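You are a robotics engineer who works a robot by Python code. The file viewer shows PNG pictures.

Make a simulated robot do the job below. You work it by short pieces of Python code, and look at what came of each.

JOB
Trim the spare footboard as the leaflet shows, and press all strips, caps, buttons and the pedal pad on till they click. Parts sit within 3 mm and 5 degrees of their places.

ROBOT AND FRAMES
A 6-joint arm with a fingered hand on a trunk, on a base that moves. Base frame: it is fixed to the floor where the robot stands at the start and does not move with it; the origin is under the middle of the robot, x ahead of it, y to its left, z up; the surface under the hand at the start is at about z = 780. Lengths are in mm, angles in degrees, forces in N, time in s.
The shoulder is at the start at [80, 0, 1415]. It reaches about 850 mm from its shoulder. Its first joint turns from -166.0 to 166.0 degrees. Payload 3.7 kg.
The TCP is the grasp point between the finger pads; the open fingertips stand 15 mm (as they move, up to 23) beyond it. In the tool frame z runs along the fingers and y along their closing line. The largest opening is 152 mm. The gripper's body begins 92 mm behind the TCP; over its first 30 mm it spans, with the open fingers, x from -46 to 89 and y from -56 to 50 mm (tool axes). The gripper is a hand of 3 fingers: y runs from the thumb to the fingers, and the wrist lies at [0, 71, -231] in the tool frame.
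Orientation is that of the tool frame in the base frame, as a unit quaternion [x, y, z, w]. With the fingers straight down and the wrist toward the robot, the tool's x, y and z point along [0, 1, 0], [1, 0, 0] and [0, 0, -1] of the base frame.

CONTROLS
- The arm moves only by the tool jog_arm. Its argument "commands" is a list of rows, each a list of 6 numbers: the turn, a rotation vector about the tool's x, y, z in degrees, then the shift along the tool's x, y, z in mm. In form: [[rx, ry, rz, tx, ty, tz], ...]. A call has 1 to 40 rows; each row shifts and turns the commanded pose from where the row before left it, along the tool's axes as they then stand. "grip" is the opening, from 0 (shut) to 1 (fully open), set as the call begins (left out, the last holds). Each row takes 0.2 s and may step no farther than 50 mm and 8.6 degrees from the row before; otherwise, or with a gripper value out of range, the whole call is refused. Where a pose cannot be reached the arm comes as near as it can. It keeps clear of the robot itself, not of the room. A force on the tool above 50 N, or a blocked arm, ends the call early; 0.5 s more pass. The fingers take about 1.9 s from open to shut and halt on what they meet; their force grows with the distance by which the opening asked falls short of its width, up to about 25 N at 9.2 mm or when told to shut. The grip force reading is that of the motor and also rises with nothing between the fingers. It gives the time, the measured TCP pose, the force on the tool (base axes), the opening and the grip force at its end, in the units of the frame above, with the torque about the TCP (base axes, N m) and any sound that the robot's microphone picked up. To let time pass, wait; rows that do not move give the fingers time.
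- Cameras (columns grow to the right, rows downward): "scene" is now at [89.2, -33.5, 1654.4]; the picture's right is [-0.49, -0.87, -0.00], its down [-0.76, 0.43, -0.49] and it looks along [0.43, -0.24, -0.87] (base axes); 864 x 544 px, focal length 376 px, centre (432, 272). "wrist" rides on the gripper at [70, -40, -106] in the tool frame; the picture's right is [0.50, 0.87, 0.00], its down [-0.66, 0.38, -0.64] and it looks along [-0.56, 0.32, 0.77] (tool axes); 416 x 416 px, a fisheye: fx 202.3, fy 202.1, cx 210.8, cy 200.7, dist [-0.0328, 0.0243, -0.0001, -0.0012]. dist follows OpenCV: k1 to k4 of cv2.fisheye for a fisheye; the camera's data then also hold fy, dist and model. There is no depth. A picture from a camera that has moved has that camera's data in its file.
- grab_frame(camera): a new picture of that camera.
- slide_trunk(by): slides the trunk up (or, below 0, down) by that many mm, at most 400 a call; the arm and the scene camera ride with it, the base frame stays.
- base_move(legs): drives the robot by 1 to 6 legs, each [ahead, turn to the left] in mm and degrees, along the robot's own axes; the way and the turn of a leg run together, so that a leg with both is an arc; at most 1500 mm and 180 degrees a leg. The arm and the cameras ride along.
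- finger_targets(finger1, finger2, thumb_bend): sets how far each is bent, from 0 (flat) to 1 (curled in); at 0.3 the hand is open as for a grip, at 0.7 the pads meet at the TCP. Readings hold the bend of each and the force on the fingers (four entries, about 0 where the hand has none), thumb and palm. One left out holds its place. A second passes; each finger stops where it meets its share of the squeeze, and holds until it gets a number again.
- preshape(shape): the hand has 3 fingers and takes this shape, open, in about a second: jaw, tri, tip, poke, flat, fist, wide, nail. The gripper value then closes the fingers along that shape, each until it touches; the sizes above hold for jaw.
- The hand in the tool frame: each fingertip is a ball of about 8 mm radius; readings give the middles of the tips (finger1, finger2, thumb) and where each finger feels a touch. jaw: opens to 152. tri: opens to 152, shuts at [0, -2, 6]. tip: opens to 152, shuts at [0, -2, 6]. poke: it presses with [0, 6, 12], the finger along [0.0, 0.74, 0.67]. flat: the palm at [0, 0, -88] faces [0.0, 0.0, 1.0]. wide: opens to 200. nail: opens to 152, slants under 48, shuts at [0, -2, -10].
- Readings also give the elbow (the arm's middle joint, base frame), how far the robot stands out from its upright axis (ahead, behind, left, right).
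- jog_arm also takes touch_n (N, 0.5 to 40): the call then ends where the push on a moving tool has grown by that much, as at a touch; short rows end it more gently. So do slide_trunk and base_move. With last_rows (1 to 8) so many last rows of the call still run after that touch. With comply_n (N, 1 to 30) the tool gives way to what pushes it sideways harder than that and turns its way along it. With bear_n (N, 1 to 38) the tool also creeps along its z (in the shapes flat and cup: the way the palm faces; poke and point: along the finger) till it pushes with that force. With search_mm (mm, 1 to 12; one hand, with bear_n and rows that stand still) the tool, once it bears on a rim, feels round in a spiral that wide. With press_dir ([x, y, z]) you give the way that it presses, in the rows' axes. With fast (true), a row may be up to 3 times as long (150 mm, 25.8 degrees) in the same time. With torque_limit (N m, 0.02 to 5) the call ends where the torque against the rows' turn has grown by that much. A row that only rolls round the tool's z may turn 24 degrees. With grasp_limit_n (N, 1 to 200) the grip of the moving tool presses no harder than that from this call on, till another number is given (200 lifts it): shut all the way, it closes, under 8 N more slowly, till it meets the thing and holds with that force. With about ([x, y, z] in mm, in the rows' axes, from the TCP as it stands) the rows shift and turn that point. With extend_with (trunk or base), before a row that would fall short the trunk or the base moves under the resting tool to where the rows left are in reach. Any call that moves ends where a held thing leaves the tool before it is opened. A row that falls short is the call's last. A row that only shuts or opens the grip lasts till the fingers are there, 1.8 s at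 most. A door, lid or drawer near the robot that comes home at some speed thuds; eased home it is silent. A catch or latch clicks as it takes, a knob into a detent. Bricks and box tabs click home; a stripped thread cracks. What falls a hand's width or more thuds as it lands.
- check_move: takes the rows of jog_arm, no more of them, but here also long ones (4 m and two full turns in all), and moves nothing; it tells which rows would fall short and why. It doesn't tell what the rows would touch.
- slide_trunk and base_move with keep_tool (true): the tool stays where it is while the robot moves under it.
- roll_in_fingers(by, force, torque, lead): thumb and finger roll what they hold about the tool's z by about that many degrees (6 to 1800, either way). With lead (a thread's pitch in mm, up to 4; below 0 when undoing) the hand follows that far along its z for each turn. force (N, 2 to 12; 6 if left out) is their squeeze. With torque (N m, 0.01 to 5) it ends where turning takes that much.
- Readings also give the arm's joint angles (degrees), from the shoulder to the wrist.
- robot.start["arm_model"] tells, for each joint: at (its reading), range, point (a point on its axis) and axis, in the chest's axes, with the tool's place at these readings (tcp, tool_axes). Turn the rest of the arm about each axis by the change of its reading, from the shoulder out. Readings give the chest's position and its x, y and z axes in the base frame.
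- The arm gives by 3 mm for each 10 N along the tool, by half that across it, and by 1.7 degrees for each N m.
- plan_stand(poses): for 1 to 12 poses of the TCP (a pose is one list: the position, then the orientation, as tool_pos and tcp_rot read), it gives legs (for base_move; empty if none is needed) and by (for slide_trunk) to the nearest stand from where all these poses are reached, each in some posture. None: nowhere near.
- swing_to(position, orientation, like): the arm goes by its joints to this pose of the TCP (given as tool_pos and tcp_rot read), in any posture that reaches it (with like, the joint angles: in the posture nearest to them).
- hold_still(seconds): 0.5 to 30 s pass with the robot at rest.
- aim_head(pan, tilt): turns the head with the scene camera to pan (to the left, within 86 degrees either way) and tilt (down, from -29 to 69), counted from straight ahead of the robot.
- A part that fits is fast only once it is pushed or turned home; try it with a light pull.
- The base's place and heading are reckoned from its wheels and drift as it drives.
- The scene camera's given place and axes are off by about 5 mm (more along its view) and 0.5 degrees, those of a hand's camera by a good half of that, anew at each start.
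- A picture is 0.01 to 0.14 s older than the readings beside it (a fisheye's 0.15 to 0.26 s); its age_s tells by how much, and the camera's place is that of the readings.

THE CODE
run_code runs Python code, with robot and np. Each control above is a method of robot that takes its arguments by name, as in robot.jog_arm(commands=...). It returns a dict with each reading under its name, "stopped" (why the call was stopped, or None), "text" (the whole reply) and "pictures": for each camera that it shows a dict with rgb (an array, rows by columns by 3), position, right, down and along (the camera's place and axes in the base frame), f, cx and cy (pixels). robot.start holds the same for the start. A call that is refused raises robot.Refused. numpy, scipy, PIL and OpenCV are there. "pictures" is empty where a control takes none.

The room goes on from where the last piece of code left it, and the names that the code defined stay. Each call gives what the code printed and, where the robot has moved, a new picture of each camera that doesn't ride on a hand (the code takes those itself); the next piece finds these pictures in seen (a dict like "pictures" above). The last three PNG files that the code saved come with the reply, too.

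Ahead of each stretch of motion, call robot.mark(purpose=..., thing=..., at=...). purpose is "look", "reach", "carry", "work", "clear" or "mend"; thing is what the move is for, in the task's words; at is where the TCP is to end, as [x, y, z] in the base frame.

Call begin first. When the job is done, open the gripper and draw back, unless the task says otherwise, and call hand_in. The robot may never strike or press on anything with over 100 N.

Request:
begin()

```text
The code runs in /workdir/runs/start0.
time: 0.0
tool_pos: [498.0, -335.3, 1056.3]
tcp_rot: [0.707, 0.707, 0.0, -0.001]
wrist_force: [-0.3, 0.3, 0.1]
torque: [0.02, 0.0, -0.01]
gripper_width: 151.9
grip_force: 0.1
shape: jaw
bend: [0.3, 0.3, 0.3]
finger forces: [0.1, 0.0, 0.0, 0.1, 0.0, 0.0]
fingertips: [[72.7, 42.4, 6.5], [-73.4, 41.7, 6.1], [0.1, -83.7, 5.1]]
joint angles: [34.6, 75.9, 0.0, 4.4, -23.4, -113.1, -37.5]
elbow: [361.7, -190.6, 1366.0]
trunk travel left (down, up): [-775.0, 65.0]
robot x, y, heading: [-0.1, 0.1, -0.1]
stands out: [629.0, 268.0, 304.0, 421.0]
chest position: [-0.4, 0.2, 1414.8]
chest axes: [[1.0, 0.0, 0.0], [0.0, 1.0, 0.0001], [0.0, -0.0001, 1.0]]
head pan, tilt: [-29.4, 60.5]
at 0 s; pictures: scene
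```

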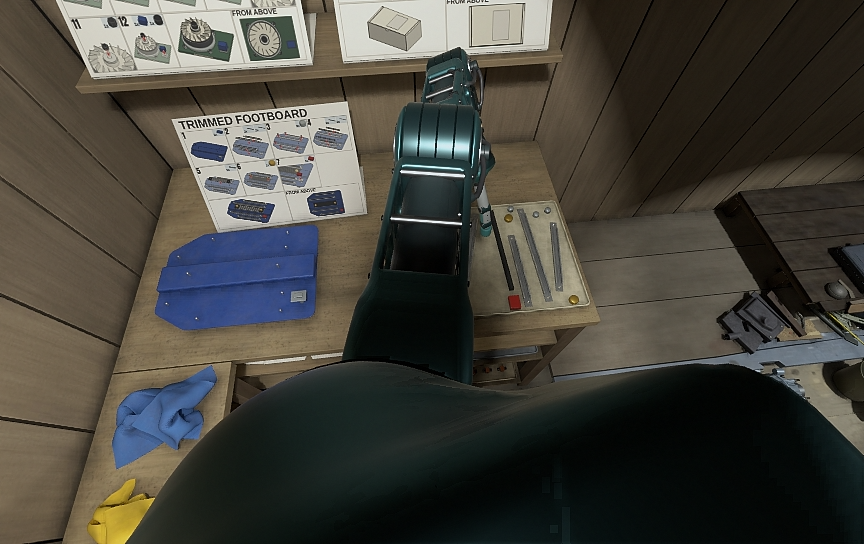

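```python
from PIL import Image
import cv2, json
print(robot.start.keys())
print(robot.start['arm_model'])
p=robot.start['pictures']['scene']
print({k:v for k,v in p.items() if k!='rgb'})
def crop(p,x0,y0,x1,y1,s,name):
    im=Image.fromarray(p['rgb'][y0:y1,x0:x1]).resize((int((x1-x0)*s),int((y1-y0)*s)),Image.LANCZOS); im.save(name)
crop(p,165,95,375,235,6,'a.png')
crop(p,140,215,340,340,6,'b.png')
w=robot.grab_frame(camera='wrist')
print(w.keys())
w=w['pictures']['wrist']
print({k:v for k,v in w.items() if k!='rgb'})
crop(w,0,0,416,416,2,'c.png')
```

```text
dict_keys(['stopped', 'text', 'time', 'tool_pos', 'tcp_rot', 'wrist_force', 'torque', 'gripper_width', 'grip_force', 'shape', 'bend', 'finger forces', 'fingertips', 'joint angles', 'elbow', 'trunk travel left (down, up)', 'robot x, y, heading', 'stands out', 'chest position', 'chest axes', 'head pan, tilt', 'pictures', 'arm_model'])
{'at': [34.58, 75.92, 0.0, 4.37, -23.37, -113.1, -37.45], 'range': [[-164.0, 164.0], [-66.0, 124.0], [0.0, 0.0], [2.0, 147.0], [-164.0, 164.0], [-115.0, 55.0], [-172.0, 172.0]], 'point': [[79.9, 0.2, 98.3], [79.9, 0.2, 0.1], [161.7, -56.2, -24.8], [359.5, -192.5, -48.9], [422.6, -236.0, -97.6], [567.1, -335.6, -127.6], [522.1, -335.6, -181.2]], 'axis': [[0.0, -0.0001, -1.0], [-0.5675, -0.8234, 0.0001], [0.0, 0.0, 0.0], [-0.5675, -0.8234, 0.0001], [0.8116, -0.5594, -0.1685], [-0.4659, -0.7938, 0.391], [-0.6427, -0.0002, -0.7662]], 'slides': [False, False, False, False, False, False, False], 'tcp': [496.4, -335.6, -358.2], 'tool_axes': [[0.0, 1.0, -0.0003], [1.0, 0.0, 0.0002], [0.0002, -0.0003, -1.0]]}
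{'position': array([  89.2,  -33.5, 1654.4]), 'right': array([-4.911e-01, -8.711e-01, -1.000e-04]), 'down': array([-0.7582,  0.4275, -0.4923]), 'along': array([ 0.4289, -0.2417, -0.8704]), 'f': 376.5, 'cx': 432.0, 'cy': 272.0, 'age_s': 0.041}
dict_keys(['stopped', 'text', 'taken', 'pictures'])
{'position': array([ 454.7, -265.8, 1164.6]), 'right': array([8.662e-01, 4.997e-01, 2.000e-04]), 'down': array([ 0.3817, -0.6618,  0.6452]), 'along': array([ 0.3226, -0.5589, -0.7639]), 'f': 202.3, 'cx': 210.8, 'cy': 200.7, 'fy': 202.1, 'dist': array([-0.0328,  0.0243, -0.0001, -0.0012]), 'model': 'fisheye', 'age_s': 0.169}
at 0 s; pictures: a.png, b.png, c.png
```

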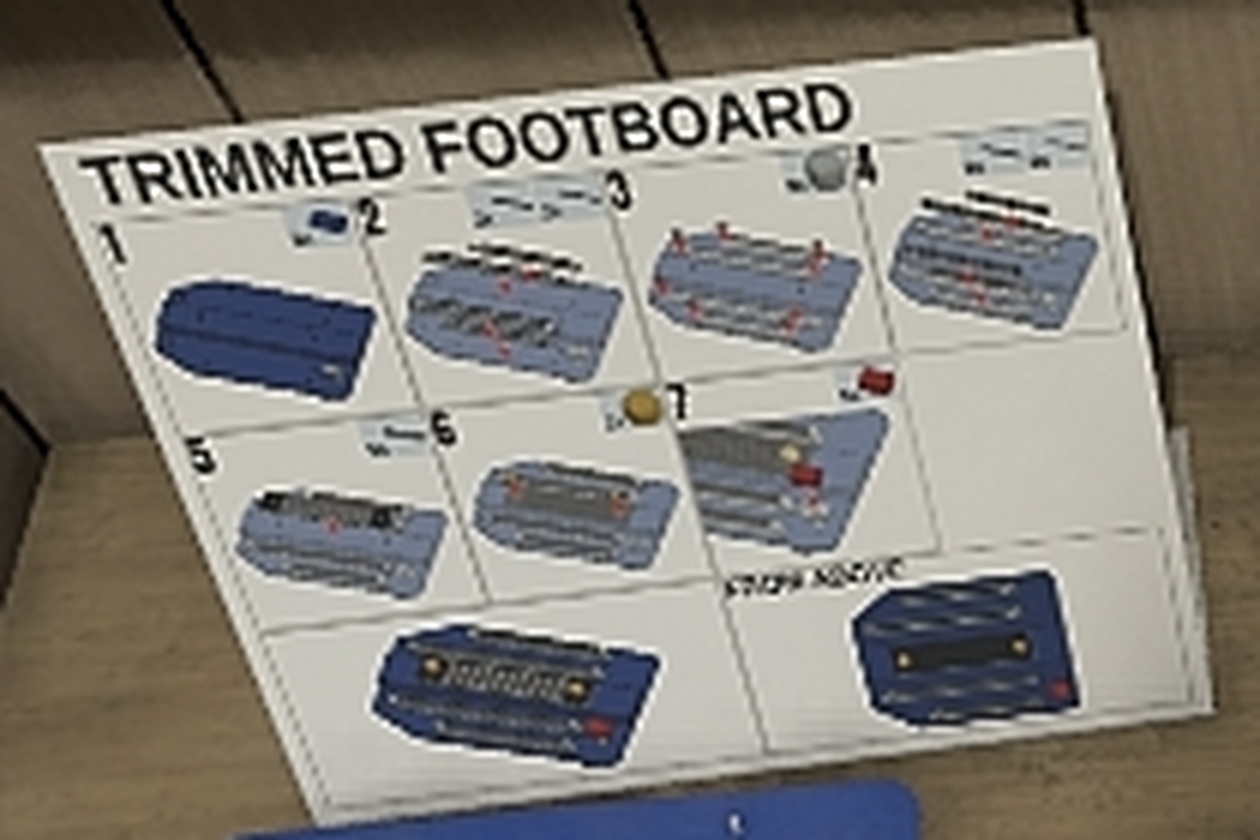

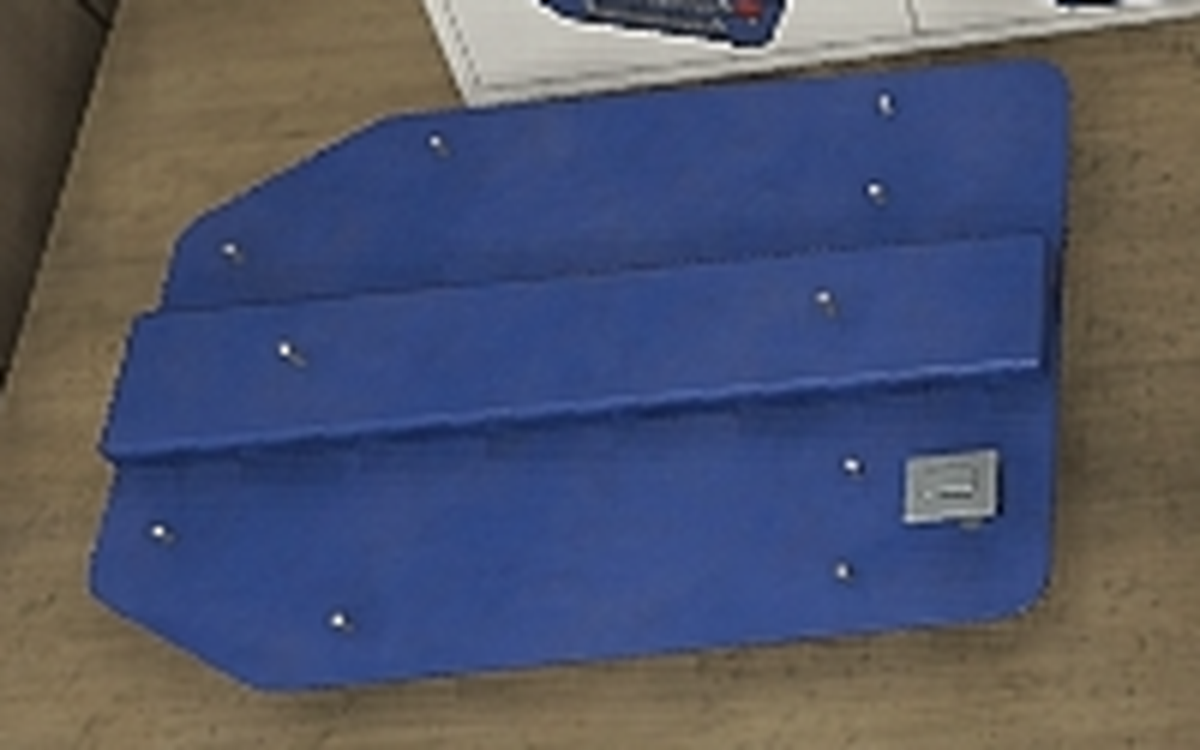

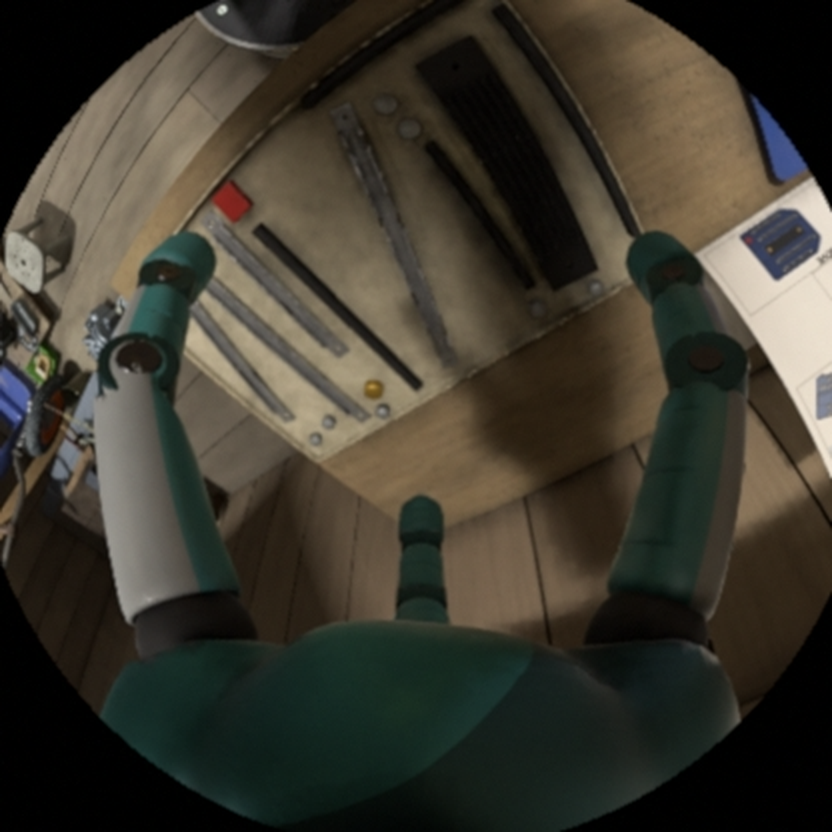

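```python
from scipy.spatial.transform import Rotation as Rot
def proj(p,P):
    P=np.asarray(P,float); d=P-np.asarray(p['position'])
    x=d@np.asarray(p['right']); y=d@np.asarray(p['down']); z=d@np.asarray(p['along'])
    if p.get('model')=='fisheye':
        r=np.hypot(x,y)+1e-12; th=np.arctan2(r,z); k=p['dist']
        thd=th*(1+k[0]*th**2+k[1]*th**4+k[2]*th**6+k[3]*th**8)
        return np.stack([p['cx']+p['f']*thd*x/r, p['cy']+p['fy']*thd*y/r],-1)
    return np.stack([p['cx']+p['f']*x/z,p['cy']+p['f']*y/z],-1)
def ray(p,uv):
    uv=np.asarray(uv,float)
    if p.get('model')=='fisheye':
        a=(uv[...,0]-p['cx'])/p['f']; b=(uv[...,1]-p['cy'])/p['fy']; thd=np.hypot(a,b)+1e-12; th=thd.copy(); k=p['dist']
        for i in range(15):
            th=th-(th*(1+k[0]*th**2+k[1]*th**4+k[2]*th**6+k[3]*th**8)-thd)/(1+3*k[0]*th**2+5*k[1]*th**4+7*k[2]*th**6+9*k[3]*th**8)
        x=np.sin(th)*a/thd; y=np.sin(th)*b/thd; z=np.cos(th)
    else:
        x=(uv[...,0]-p['cx'])/p['f']; y=(uv[...,1]-p['cy'])/p['f']; z=np.ones_like(x)
    d=x[...,None]*np.asarray(p['right'])+y[...,None]*np.asarray(p['down'])+z[...,None]*np.asarray(p['along'])
    return d/np.linalg.norm(d,axis=-1,keepdims=True)
def onz(p,uv,z):
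    d=ray(p,uv); o=np.asarray(p['position']); t=(z-o[2])/d[...,2]
    return o+t[...,None]*d
from PIL import ImageDraw
def ortho(p,x0,x1,y0,y1,z,s,name=None,grid=50,gain=1.0,marks=None):
    # picture: up=+x, left=+y
    xs=np.arange(x1,x0,-1/s); ys=np.arange(y1,y0,-1/s)
    Y,X=np.meshgrid(ys,xs); P=np.stack([X,Y,np.full_like(X,z)],-1)
    uv=proj(p,P).astype(np.float32)
    im=cv2.remap(p['rgb'],uv[...,0],uv[...,1],cv2.INTER_CUBIC)
    im=np.clip(im.astype(float)*gain,0,255).astype(np.uint8)
    I=Image.fromarray(im)
    if name:
        d=ImageDraw.Draw(I)
        if grid:
            for x in np.arange(np.ceil(x0/grid)*grid,x1,grid):
                d.line([(0,(x1-x)*s),(12,(x1-x)*s)],fill=(255,255,0)); d.text((14,(x1-x)*s-5),str(int(x)),fill=(255,255,0))
                for y in np.arange(np.ceil(y0/grid)*grid,y1,grid):
                    u=(y1-y)*s; v=(x1-x)*s
                    d.line([(u-3,v),(u+3,v)],fill=(255,255,0)); d.line([(u,v-3),(u,v+3)],fill=(255,255,0))
            for y in np.arange(np.ceil(y0/grid)*grid,y1,grid):
                d.line([((y1-y)*s,0),((y1-y)*s,12)],fill=(255,255,0)); d.text(((y1-y)*s-10,14),str(int(y)),fill=(255,255,0))
        for m in (marks or []):
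            u=(y1-m[1])*s; v=(x1-m[0])*s
            d.line([(u-6,v),(u+6,v)],fill=(255,0,0)); d.line([(u,v-6),(u,v+6)],fill=(255,0,0))
        I.save(name)
    return im
p0=p; w0=w
ortho(p0,100,950,-750,550,780,1,'a.png')
ortho(w0,200,700,-650,-50,780,2,'b.png',gain=1.5)
crop(p0,465,190,605,325,7,'c.png')
```

```text
at 0 s; pictures: a.png, b.png, c.png
```

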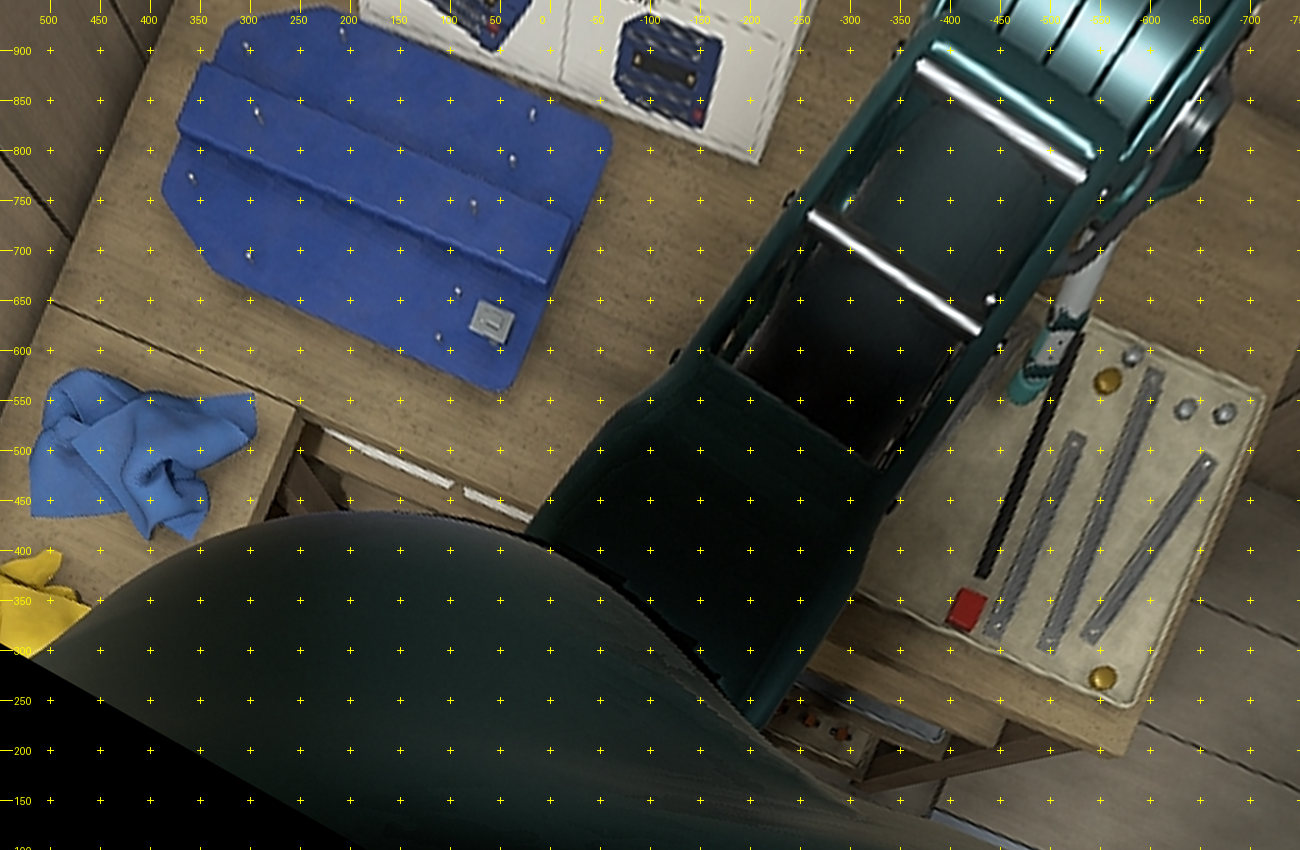

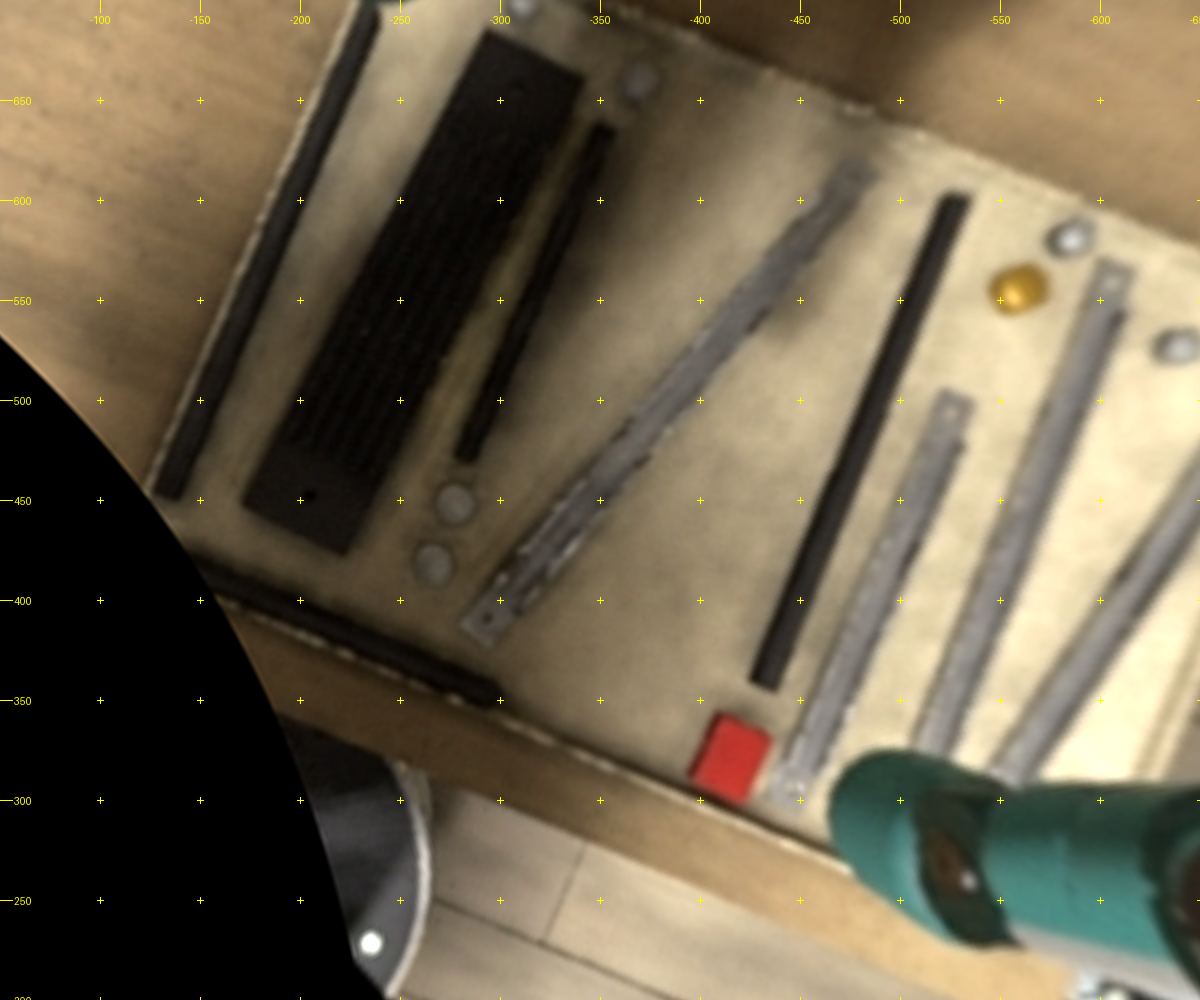

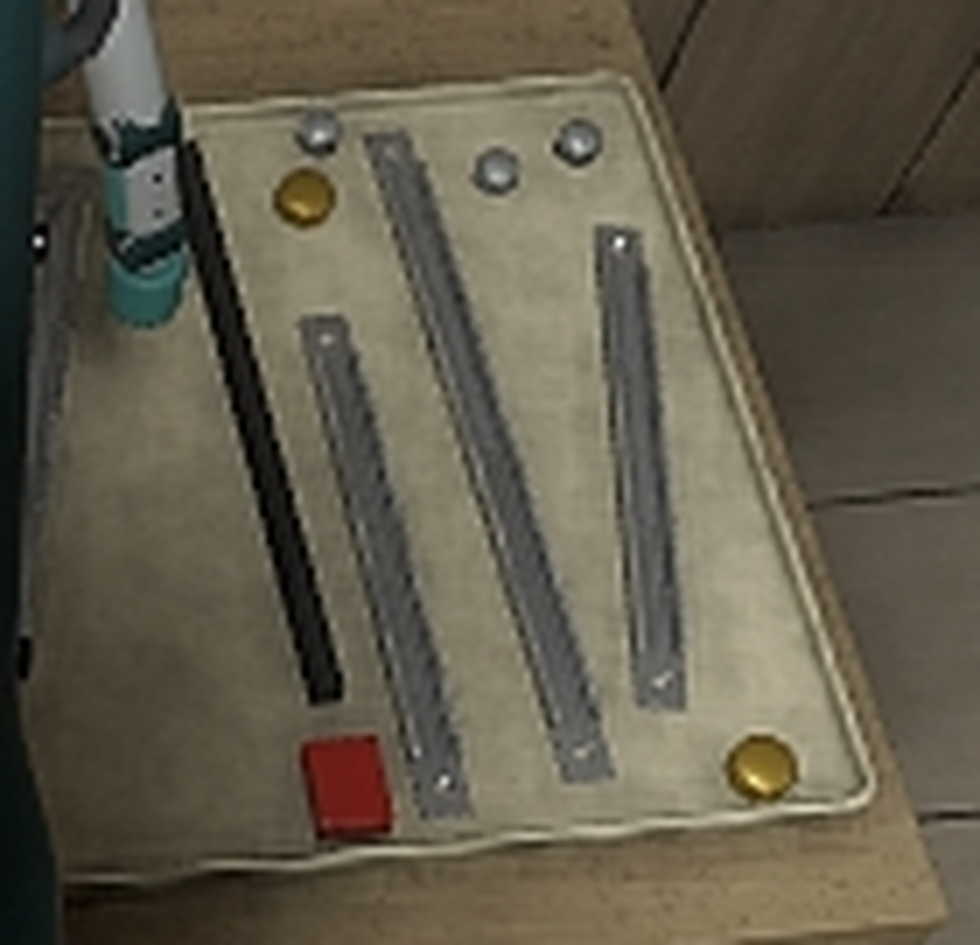

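```python
AM=robot.start['arm_model']
q0=np.array(AM['at']); PT=np.array(AM['point']); AX=np.array(AM['axis']); RG=np.array(AM['range'])
T0p=np.array(AM['tcp']); T0R=np.array(AM['tool_axes']).T
U_,S_,V_=np.linalg.svd(T0R); T0R=U_@V_
JI=[0,1,3,4,5,6]
def fk(q,full=False):
    R=np.eye(3); t=np.zeros(3); pts=[]; axs=[]
    for i in JI:
        a=AX[i]/np.linalg.norm(AX[i]); 
        pts.append(R@PT[i]+t); axs.append(R@a)
        Ri=Rot.from_rotvec(a*np.radians(q[i]-q0[i])).as_matrix()
        ti=PT[i]-Ri@PT[i]
        t=R@ti+t; R=R@Ri
    if full: return R@T0p+t,R@T0R,np.array(pts),np.array(axs)
    return R@T0p+t,R@T0R
def ik(p,R,qs,it=60):
    q=np.array(qs,float)
    for k in range(it):
        pp,RR,pts,axs=fk(q,True)
        e=np.r_[p-pp,200*Rot.from_matrix(R@RR.T).as_rotvec()]
        if np.linalg.norm(e)<0.05: break
        J=np.vstack([np.cross(axs,pp-pts).T,200*axs.T])
        dq=J.T@np.linalg.solve(J@J.T+25*np.eye(6),e)
        m=np.abs(dq).max()
        if m>0.4: dq*=0.4/m
        q[JI]+=np.degrees(dq); q=np.clip(q,RG[:,0],RG[:,1])
    return q,np.linalg.norm(e)
def Rdown(yaw):
    # yaw: heading of the tool's -y (toward the thumb), tool z straight down
    c,s=np.cos(np.radians(yaw)),np.sin(np.radians(yaw))
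    y=np.array([-c,-s,0]); z=np.array([0,0,-1.]); x=np.cross(y,z)
    return np.stack([x,y,z],1)
def quat(R): return Rot.from_matrix(R).as_quat().tolist()
for qq in [[0,90,0,2,0,0,0],[0,90,0,30,0,0,0]]:
    pp,RR,pts,axs=fk(np.array(qq,float),True); print(pp.round(),RR.round(2),pts.round(), np.linalg.norm(pts[4]-pts[1]))
# table edge and side table
for uv in [(598,321),(476,334),(236,361),(113,374),(226,412),(174,168),(537,141)]:
    print(uv,onz(p0,uv,780).round())
studs_px=np.array([(435,142),(885,100),(230,248),(875,189),(285,349),(823,297),(158,531),(852,464),(338,620),(842,570)])/6+[140,215]-0.5
print(onz(p0,studs_px,800).round())
for P,yaw in [([905,205,800],20),([890,300,800],20),([520,-675,785],-50)]:
    print(robot.plan_stand(poses=[P+quat(Rdown(yaw))]))
print(robot.plan_stand(poses=[[905,205,800]+quat(Rdown(20)),[405,-600,785]+quat(Rdown(-120))]))
print(robot.plan_stand(poses=[[905,205,800]+quat(Rdown(20)),[520,-675,785]+quat(Rdown(-50))]))
```

```text
[903.   0. 111.] [[-0.   -0.67  0.74]
 [ 1.   -0.    0.  ]
 [-0.    0.74  0.67]] [[ 80.   0.  98.]
 [ 80.   0.   0.]
 [421.   0.  35.]
 [506.   0.   3.]
 [684.   0.   9.]
 [754.   0.  12.]] 604.2278502398971
[811.   0. 328.] [[-0.   -0.94  0.34]
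 [ 1.   -0.    0.  ]
 [-0.    0.34  0.94]] [[ 80.   0.  98.]
 [ 80.   0.   0.]
 [421.   0.  35.]
 [511.   0.  47.]
 [665.   0. 136.]
 [726.   0. 171.]] 601.046077191439
(598, 321) [ 196. -567.  780.]
(476, 334) [ 316. -284.  780.]
(236, 361) [537. 244. 780.]
(113, 374) [646. 500. 780.]
(226, 412) [434. 293. 780.]
(174, 168) [1250.  249.  780.]
(537, 141) [ 784. -826.  780.]
[[900. 203. 800.]
 [822.  16. 800.]
 [887. 297. 800.]
 [776.  36. 800.]
 [822. 286. 800.]
 [733.  74. 800.]
 [759. 350. 800.]
 [647.  89. 800.]
 [681. 294. 800.]
 [602. 109. 800.]]
{'stopped': None, 'text': 'legs: None\nby: None', 'legs': None, 'by': None, 'pictures': {}}
{'stopped': None, 'text': 'legs: None\nby: None', 'legs': None, 'by': None, 'pictures': {}}
{'stopped': None, 'text': 'legs: [[0.0, -90.0], [225.0, 0.0], [0.0, 60.0]]\nby: -300.0', 'legs': [[0.0, -90.0], [225.0, 0.0], [0.0, 60.0]], 'by': -300.0, 'pictures': {}}
{'stopped': None, 'text': 'legs: None\nby: None', 'legs': None, 'by': None, 'pictures': {}}
{'stopped': None, 'text': 'legs: None\nby: None', 'legs': None, 'by': None, 'pictures': {}}
at 0 s; pictures: scene
```

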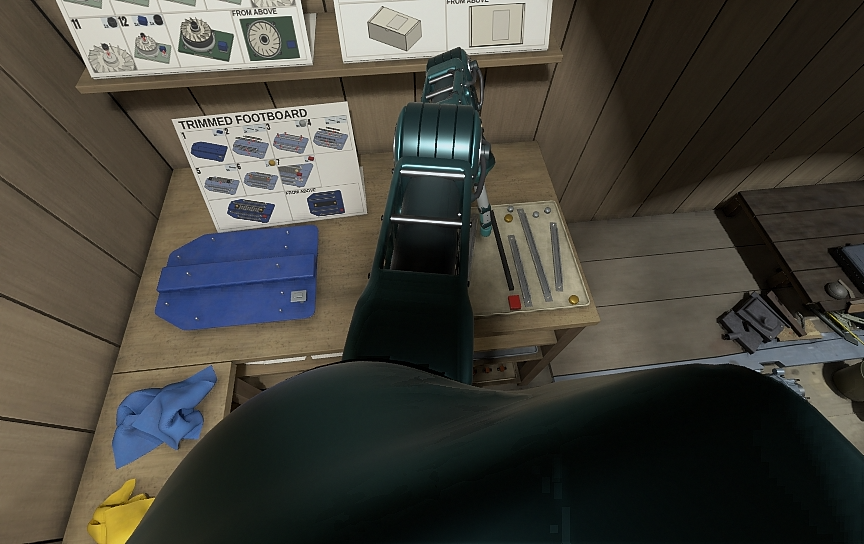

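```python
TA=np.radians(-22.87)
Nn=np.array([np.cos(TA),np.sin(TA),0]); Uu=np.array([-np.sin(TA),np.cos(TA),0]); Z=np.array([0,0,1.])
def un(P): P=np.asarray(P,float); return np.stack([P[...,0]*Uu[0]+P[...,1]*Uu[1],P[...,0]*Nn[0]+P[...,1]*Nn[1]],-1)
def W(u,n,z): return u*Uu+n*Nn+z*Z
def legs_end(legs,x=0,y=0,h=0):
    for a,t in legs:
        tr=np.radians(t); hr=np.radians(h)
        if abs(t)<1e-6: x+=a*np.cos(hr); y+=a*np.sin(hr)
        else: r=a/tr; x+=r*(np.sin(hr+tr)-np.sin(hr)); y+=-r*(np.cos(hr+tr)-np.cos(hr))
        h+=t
    return x,y,h
for (u,n) in [(537,750),(619,701),(334,751),(583,631),(618,563),(536,513),(436,750),(477,701),(100,750),(100,780),(100,810),(100,850),(-418,741)]:
    for yaw in [-23,0,15,30]:
        r=robot.plan_stand(poses=[W(u,n,800).tolist()+quat(Rdown(yaw))])
        if r['legs'] is None: print(u,n,yaw,None)
        else:
            x,y,h=legs_end(r['legs']); print(u,n,yaw,un([x,y]).round(),round(h),r['by'])
```

```text
537 750 -23 None
537 750 0 None
537 750 15 None
537 750 30 None
619 701 -23 None
619 701 0 None
619 701 15 None
619 701 30 None
334 751 -23 [127. 109.] 0 -400.0
334 751 0 [127. 109.] 15 -300.0
334 751 15 [127. 109.] 0 -400.0
334 751 30 [127. 109.] 0 -400.0
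583 631 -23 [127. 109.] 0 -400.0
583 631 0 [127. 109.] 0 -400.0
583 631 15 None
583 631 30 [127. 109.] 0 -400.0
618 563 -23 [127. 109.] 0 -400.0
618 563 0 [127. 109.] 0 -400.0
618 563 15 [127. 109.] 0 -400.0
618 563 30 [127. 109.] 30 -200.0
536 513 -23 [127. 109.] 0 -300.0
536 513 0 [127. 109.] 0 -200.0
536 513 15 [127. 109.] 0 -200.0
536 513 30 [127. 109.] 30 -200.0
436 750 -23 [127. 109.] 0 -400.0
436 750 0 None
436 750 15 [127. 109.] 0 -400.0
436 750 30 [127. 109.] 0 -400.0
477 701 -23 [127. 109.] 0 -400.0
477 701 0 [127. 109.] 0 -400.0
477 701 15 [127. 109.] 15 -400.0
477 701 30 [127. 109.] 0 -400.0
100 750 -23 [-40.  98.] 0 -400.0
100 750 0 [127. 109.] 0 -400.0
100 750 15 [-40.  98.] 0 -400.0
100 750 30 [-40.  98.] 0 -400.0
100 780 -23 [-40.  98.] 0 -400.0
100 780 0 [127. 109.] 0 -400.0
100 780 15 [-40.  98.] 0 -400.0
100 780 30 [-40.  98.] 0 -400.0
100 810 -23 [-40.  98.] -15 -400.0
100 810 0 [127. 109.] 0 -400.0
100 810 15 None
100 810 30 None
100 850 -23 None
100 850 0 None
100 850 15 None
100 850 30 None
-418 741 -23 [-207.   87.] -15 -400.0
-418 741 0 [-207.   87.] -15 -400.0
-418 741 15 [-207.   87.] -30 -400.0
-418 741 30 None
at 0 s; pictures: scene
```

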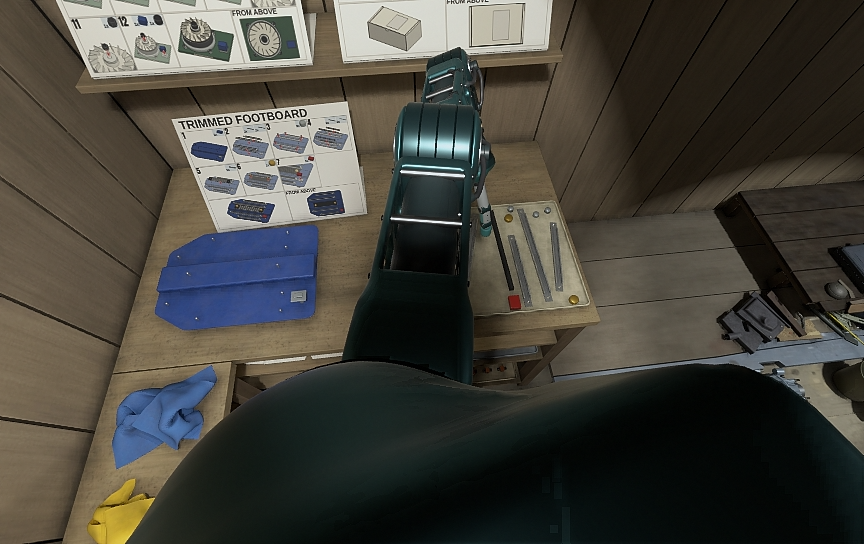

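```python
crop(w0,70,0,250,70,7,'a.png')
crop(p0,215,310,420,420,6,'b.png')
crop(p0,440,300,620,410,6,'c.png')
```

```text
at 0 s; pictures: a.png, b.png, c.png
```

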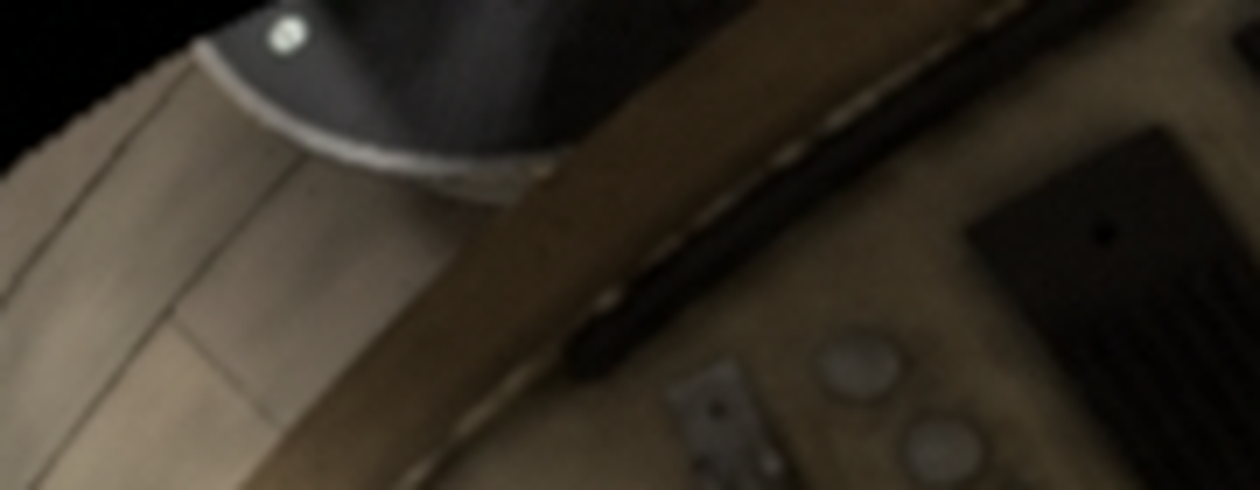

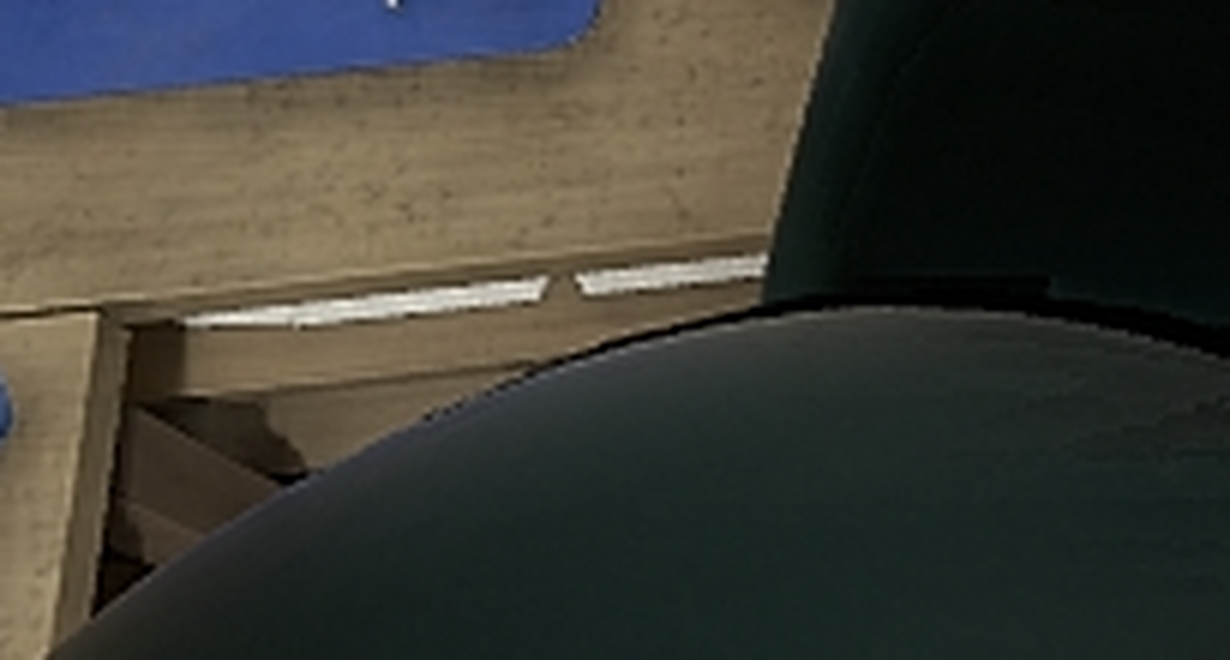

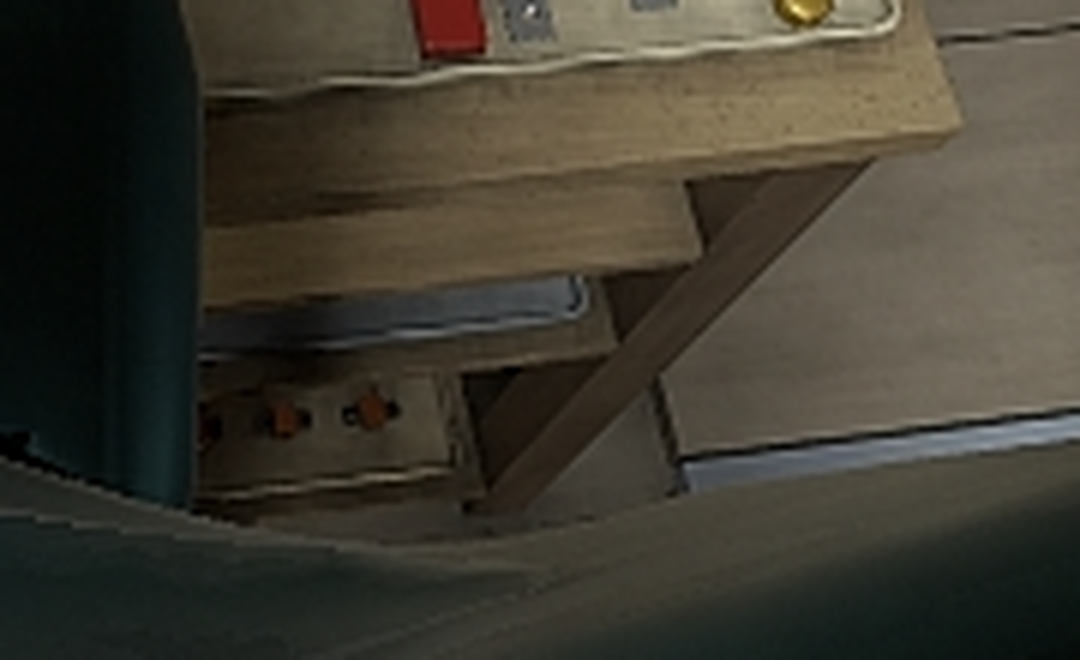

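```python
print('leg foot',un(onz(p0,(526.7,385.3),0)),un(onz(p0,(518,385.5),0)))
for uv in [(557.5,342.5),(543,357),(520,383)]:
    print([ (z,un(onz(p0,uv,z)).round().tolist()) for z in (100,150,200,300,400,450,500,550,600,650)])
rim=np.array([(197,45),(240,95),(300,140),(380,165),(470,170),(560,158)])/7+[70,0]-0.5
for z in (150,200,250,300,350,400):
    P=onz(w0,rim,z); print(z,np.hypot(P[:,0],P[:,1]).round(),P[:,:2].round().tolist())
print(un(onz(p0,(215+98/6,310+313/6),780)),un(onz(p0,(215+15/6,310+658/6),780)))
```

```text
leg foot [-444.55248754  420.42922714] [-407.07479402  423.87620831]
[(100, [-591.0, 562.0]), (150, [-572.0, 547.0]), (200, [-553.0, 532.0]), (300, [-515.0, 502.0]), (400, [-477.0, 472.0]), (450, [-457.0, 457.0]), (500, [-438.0, 442.0]), (550, [-419.0, 427.0]), (600, [-400.0, 412.0]), (650, [-381.0, 397.0])]
[(100, [-513.0, 507.0]), (150, [-497.0, 494.0]), (200, [-480.0, 481.0]), (300, [-447.0, 454.0]), (400, [-413.0, 428.0]), (450, [-397.0, 415.0]), (500, [-380.0, 401.0]), (550, [-364.0, 388.0]), (600, [-347.0, 375.0]), (650, [-330.0, 362.0])]
[(100, [-393.0, 413.0]), (150, [-380.0, 403.0]), (200, [-367.0, 392.0]), (300, [-342.0, 372.0]), (400, [-316.0, 352.0]), (450, [-303.0, 341.0]), (500, [-291.0, 331.0]), (550, [-278.0, 321.0]), (600, [-265.0, 311.0]), (650, [-252.0, 300.0])]
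150 [298. 286. 275. 261. 247. 235.] [[-212.0, -209.0], [-158.0, -238.0], [-94.0, -259.0], [-24.0, -259.0], [42.0, -243.0], [98.0, -214.0]]
200 [278. 271. 267. 260. 252. 245.] [[-179.0, -212.0], [-128.0, -239.0], [-67.0, -259.0], [-1.0, -260.0], [62.0, -244.0], [116.0, -216.0]]
250 [260. 260. 262. 261. 259. 256.] [[-146.0, -215.0], [-97.0, -241.0], [-40.0, -259.0], [23.0, -260.0], [82.0, -245.0], [133.0, -219.0]]
300 [245. 251. 260. 265. 267. 268.] [[-114.0, -218.0], [-67.0, -242.0], [-13.0, -260.0], [47.0, -260.0], [103.0, -246.0], [151.0, -221.0]]
350 [235. 246. 260. 270. 276. 280.] [[-81.0, -220.0], [-37.0, -243.0], [14.0, -260.0], [70.0, -261.0], [123.0, -247.0], [169.0, -224.0]]
400 [228. 245. 264. 277. 287. 293.] [[-48.0, -223.0], [-7.0, -245.0], [41.0, -260.0], [94.0, -261.0], [143.0, -249.0], [186.0, -227.0]]
[443.77427021 398.47852294] [455.14364888 271.89013435]
at 0 s; pictures: none, as the robot has not moved
```

```python
from scipy.optimize import least_squares
import pickle
LOG=[]; PICS=[]
S={'r':robot.start}
def upd(r,show=True):
    S['r']=r; LOG.append({k:v for k,v in r.items() if k!='pictures'})
    if show: brief(r)
    return r
def brief(r):
    R=Rot.from_quat(r['tcp_rot']).as_matrix()
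    yaw=np.degrees(np.arctan2(-R[1,1],-R[0,1]))
    known={'stopped','text','time','tool_pos','tcp_rot','wrist_force','torque','gripper_width','grip_force','shape','bend','finger forces','fingertips','joint angles','elbow','trunk travel left (down, up)','robot x, y, heading','stands out','chest position','chest axes','head pan, tilt','pictures','arm_model'}
    print('t',r['time'],'pos',r['tool_pos'],'un',un(r['tool_pos']).round(1),'yaw %.2f'%yaw,'z',R[:,2].round(4),'F',r['wrist_force'],'T',r['torque'],'w',r['gripper_width'],'gf',r['grip_force'],'stop',r['stopped'],{k:v for k,v in r.items() if k not in known})
def cur():
    r=S['r']; return np.array(r['tool_pos'],float),Rot.from_quat(r['tcp_rot']).as_matrix()
def snap(cam='wrist',tag=''):
    g=robot.grab_frame(camera=cam)['pictures'][cam]; g=dict(g)
    g['tp'],g['tR']=cur(); g['tag']=tag; g['cam']=cam; g['base']=list(S['r']['robot x, y, heading']); g['tips']=S['r']['fingertips']; g['id']=len(PICS)
    PICS.append(g); return g
snap('wrist','start'); snap('scene','start')
tgt=W(95,122,0)
def res(x):
    X,Y,H=legs_end([[x[0],38],[x[1],-61]]); return [X-tgt[0],Y-tgt[1]]
sol=least_squares(res,[80,80]); print(sol.x,sol.fun,tgt)
for t1 in (30,45,55):
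    s=least_squares(lambda x:np.array(legs_end([[x[0],t1],[x[1],-23-t1]])[:2])-tgt[:2],[80,80]); print(t1,s.x,s.fun)
```

```text
[103.62504636  56.21290285] [8.56942961e-10 1.25742474e-08] [149.33040964  40.11768633   0.        ]
30 [156.90877527  -0.52593137] [5.68434189e-14 7.10542736e-15]
45 [ 56.03690952 106.89420653] [-2.84217094e-14  0.00000000e+00]
55 [-13.54239121 181.02926001] [-1.16529009e-12  7.10542736e-15]
at 0 s; pictures: none, as the robot has not moved
```

```python
robot.mark(purpose='reach',thing='long metal strip',at=[500,-384,790])
r=upd(robot.base_move(legs=[[0,15],[154.6,0],[0,-38]]))
print(r['text'])
w1=snap('wrist','standP'); s1=snap('scene','standP')
crop(w1,0,0,416,416,2.5,'a.png')
ortho(w1,200,800,-750,-50,783,1.8,'b.png',gain=1.3)
```

```text
t 4.3 pos [469.9, -467.0, 1057.8] un [-247.7  614.5] yaw 156.74 z [-0.0017 -0.0011 -1.    ] F [-0.3, 0.4, -0.5] T [0.0, -0.02, 0.01] w 151.9 gf 0.0 stop None {}
time: 4.3
tool_pos: [469.9, -467.0, 1057.8]
tcp_rot: [0.835, 0.55, -0.001, 0.0]
wrist_force: [-0.3, 0.4, -0.5]
torque: [0.0, -0.02, 0.01]
gripper_width: 151.9
grip_force: 0.0
shape: jaw
bend: [0.3, 0.3, 0.3]
finger forces: [0.0, 0.1, 0.0, 0.0, 0.0, 0.0]
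fingertips: [[72.7, 42.4, 6.5], [-73.4, 41.7, 6.1], [0.1, -83.7, 5.1]]
joint angles: [34.6, 75.8, 0.0, 4.6, -23.4, -113.2, -37.5]
elbow: [400.7, -276.9, 1364.3]
trunk travel left (down, up): [-775.0, 65.0]
robot x, y, heading: [148.6, 39.7, -23.6]
stands out: [629.0, 268.0, 304.0, 421.0]
chest position: [146.8, 39.0, 1415.4]
chest axes: [[0.9184, -0.3958, 0.0], [0.3958, 0.9184, -0.0001], [0.0001, 0.0001, 1.0]]
head pan, tilt: [-29.4, 60.5]
at 4 s; pictures: scene, a.png, b.png
```

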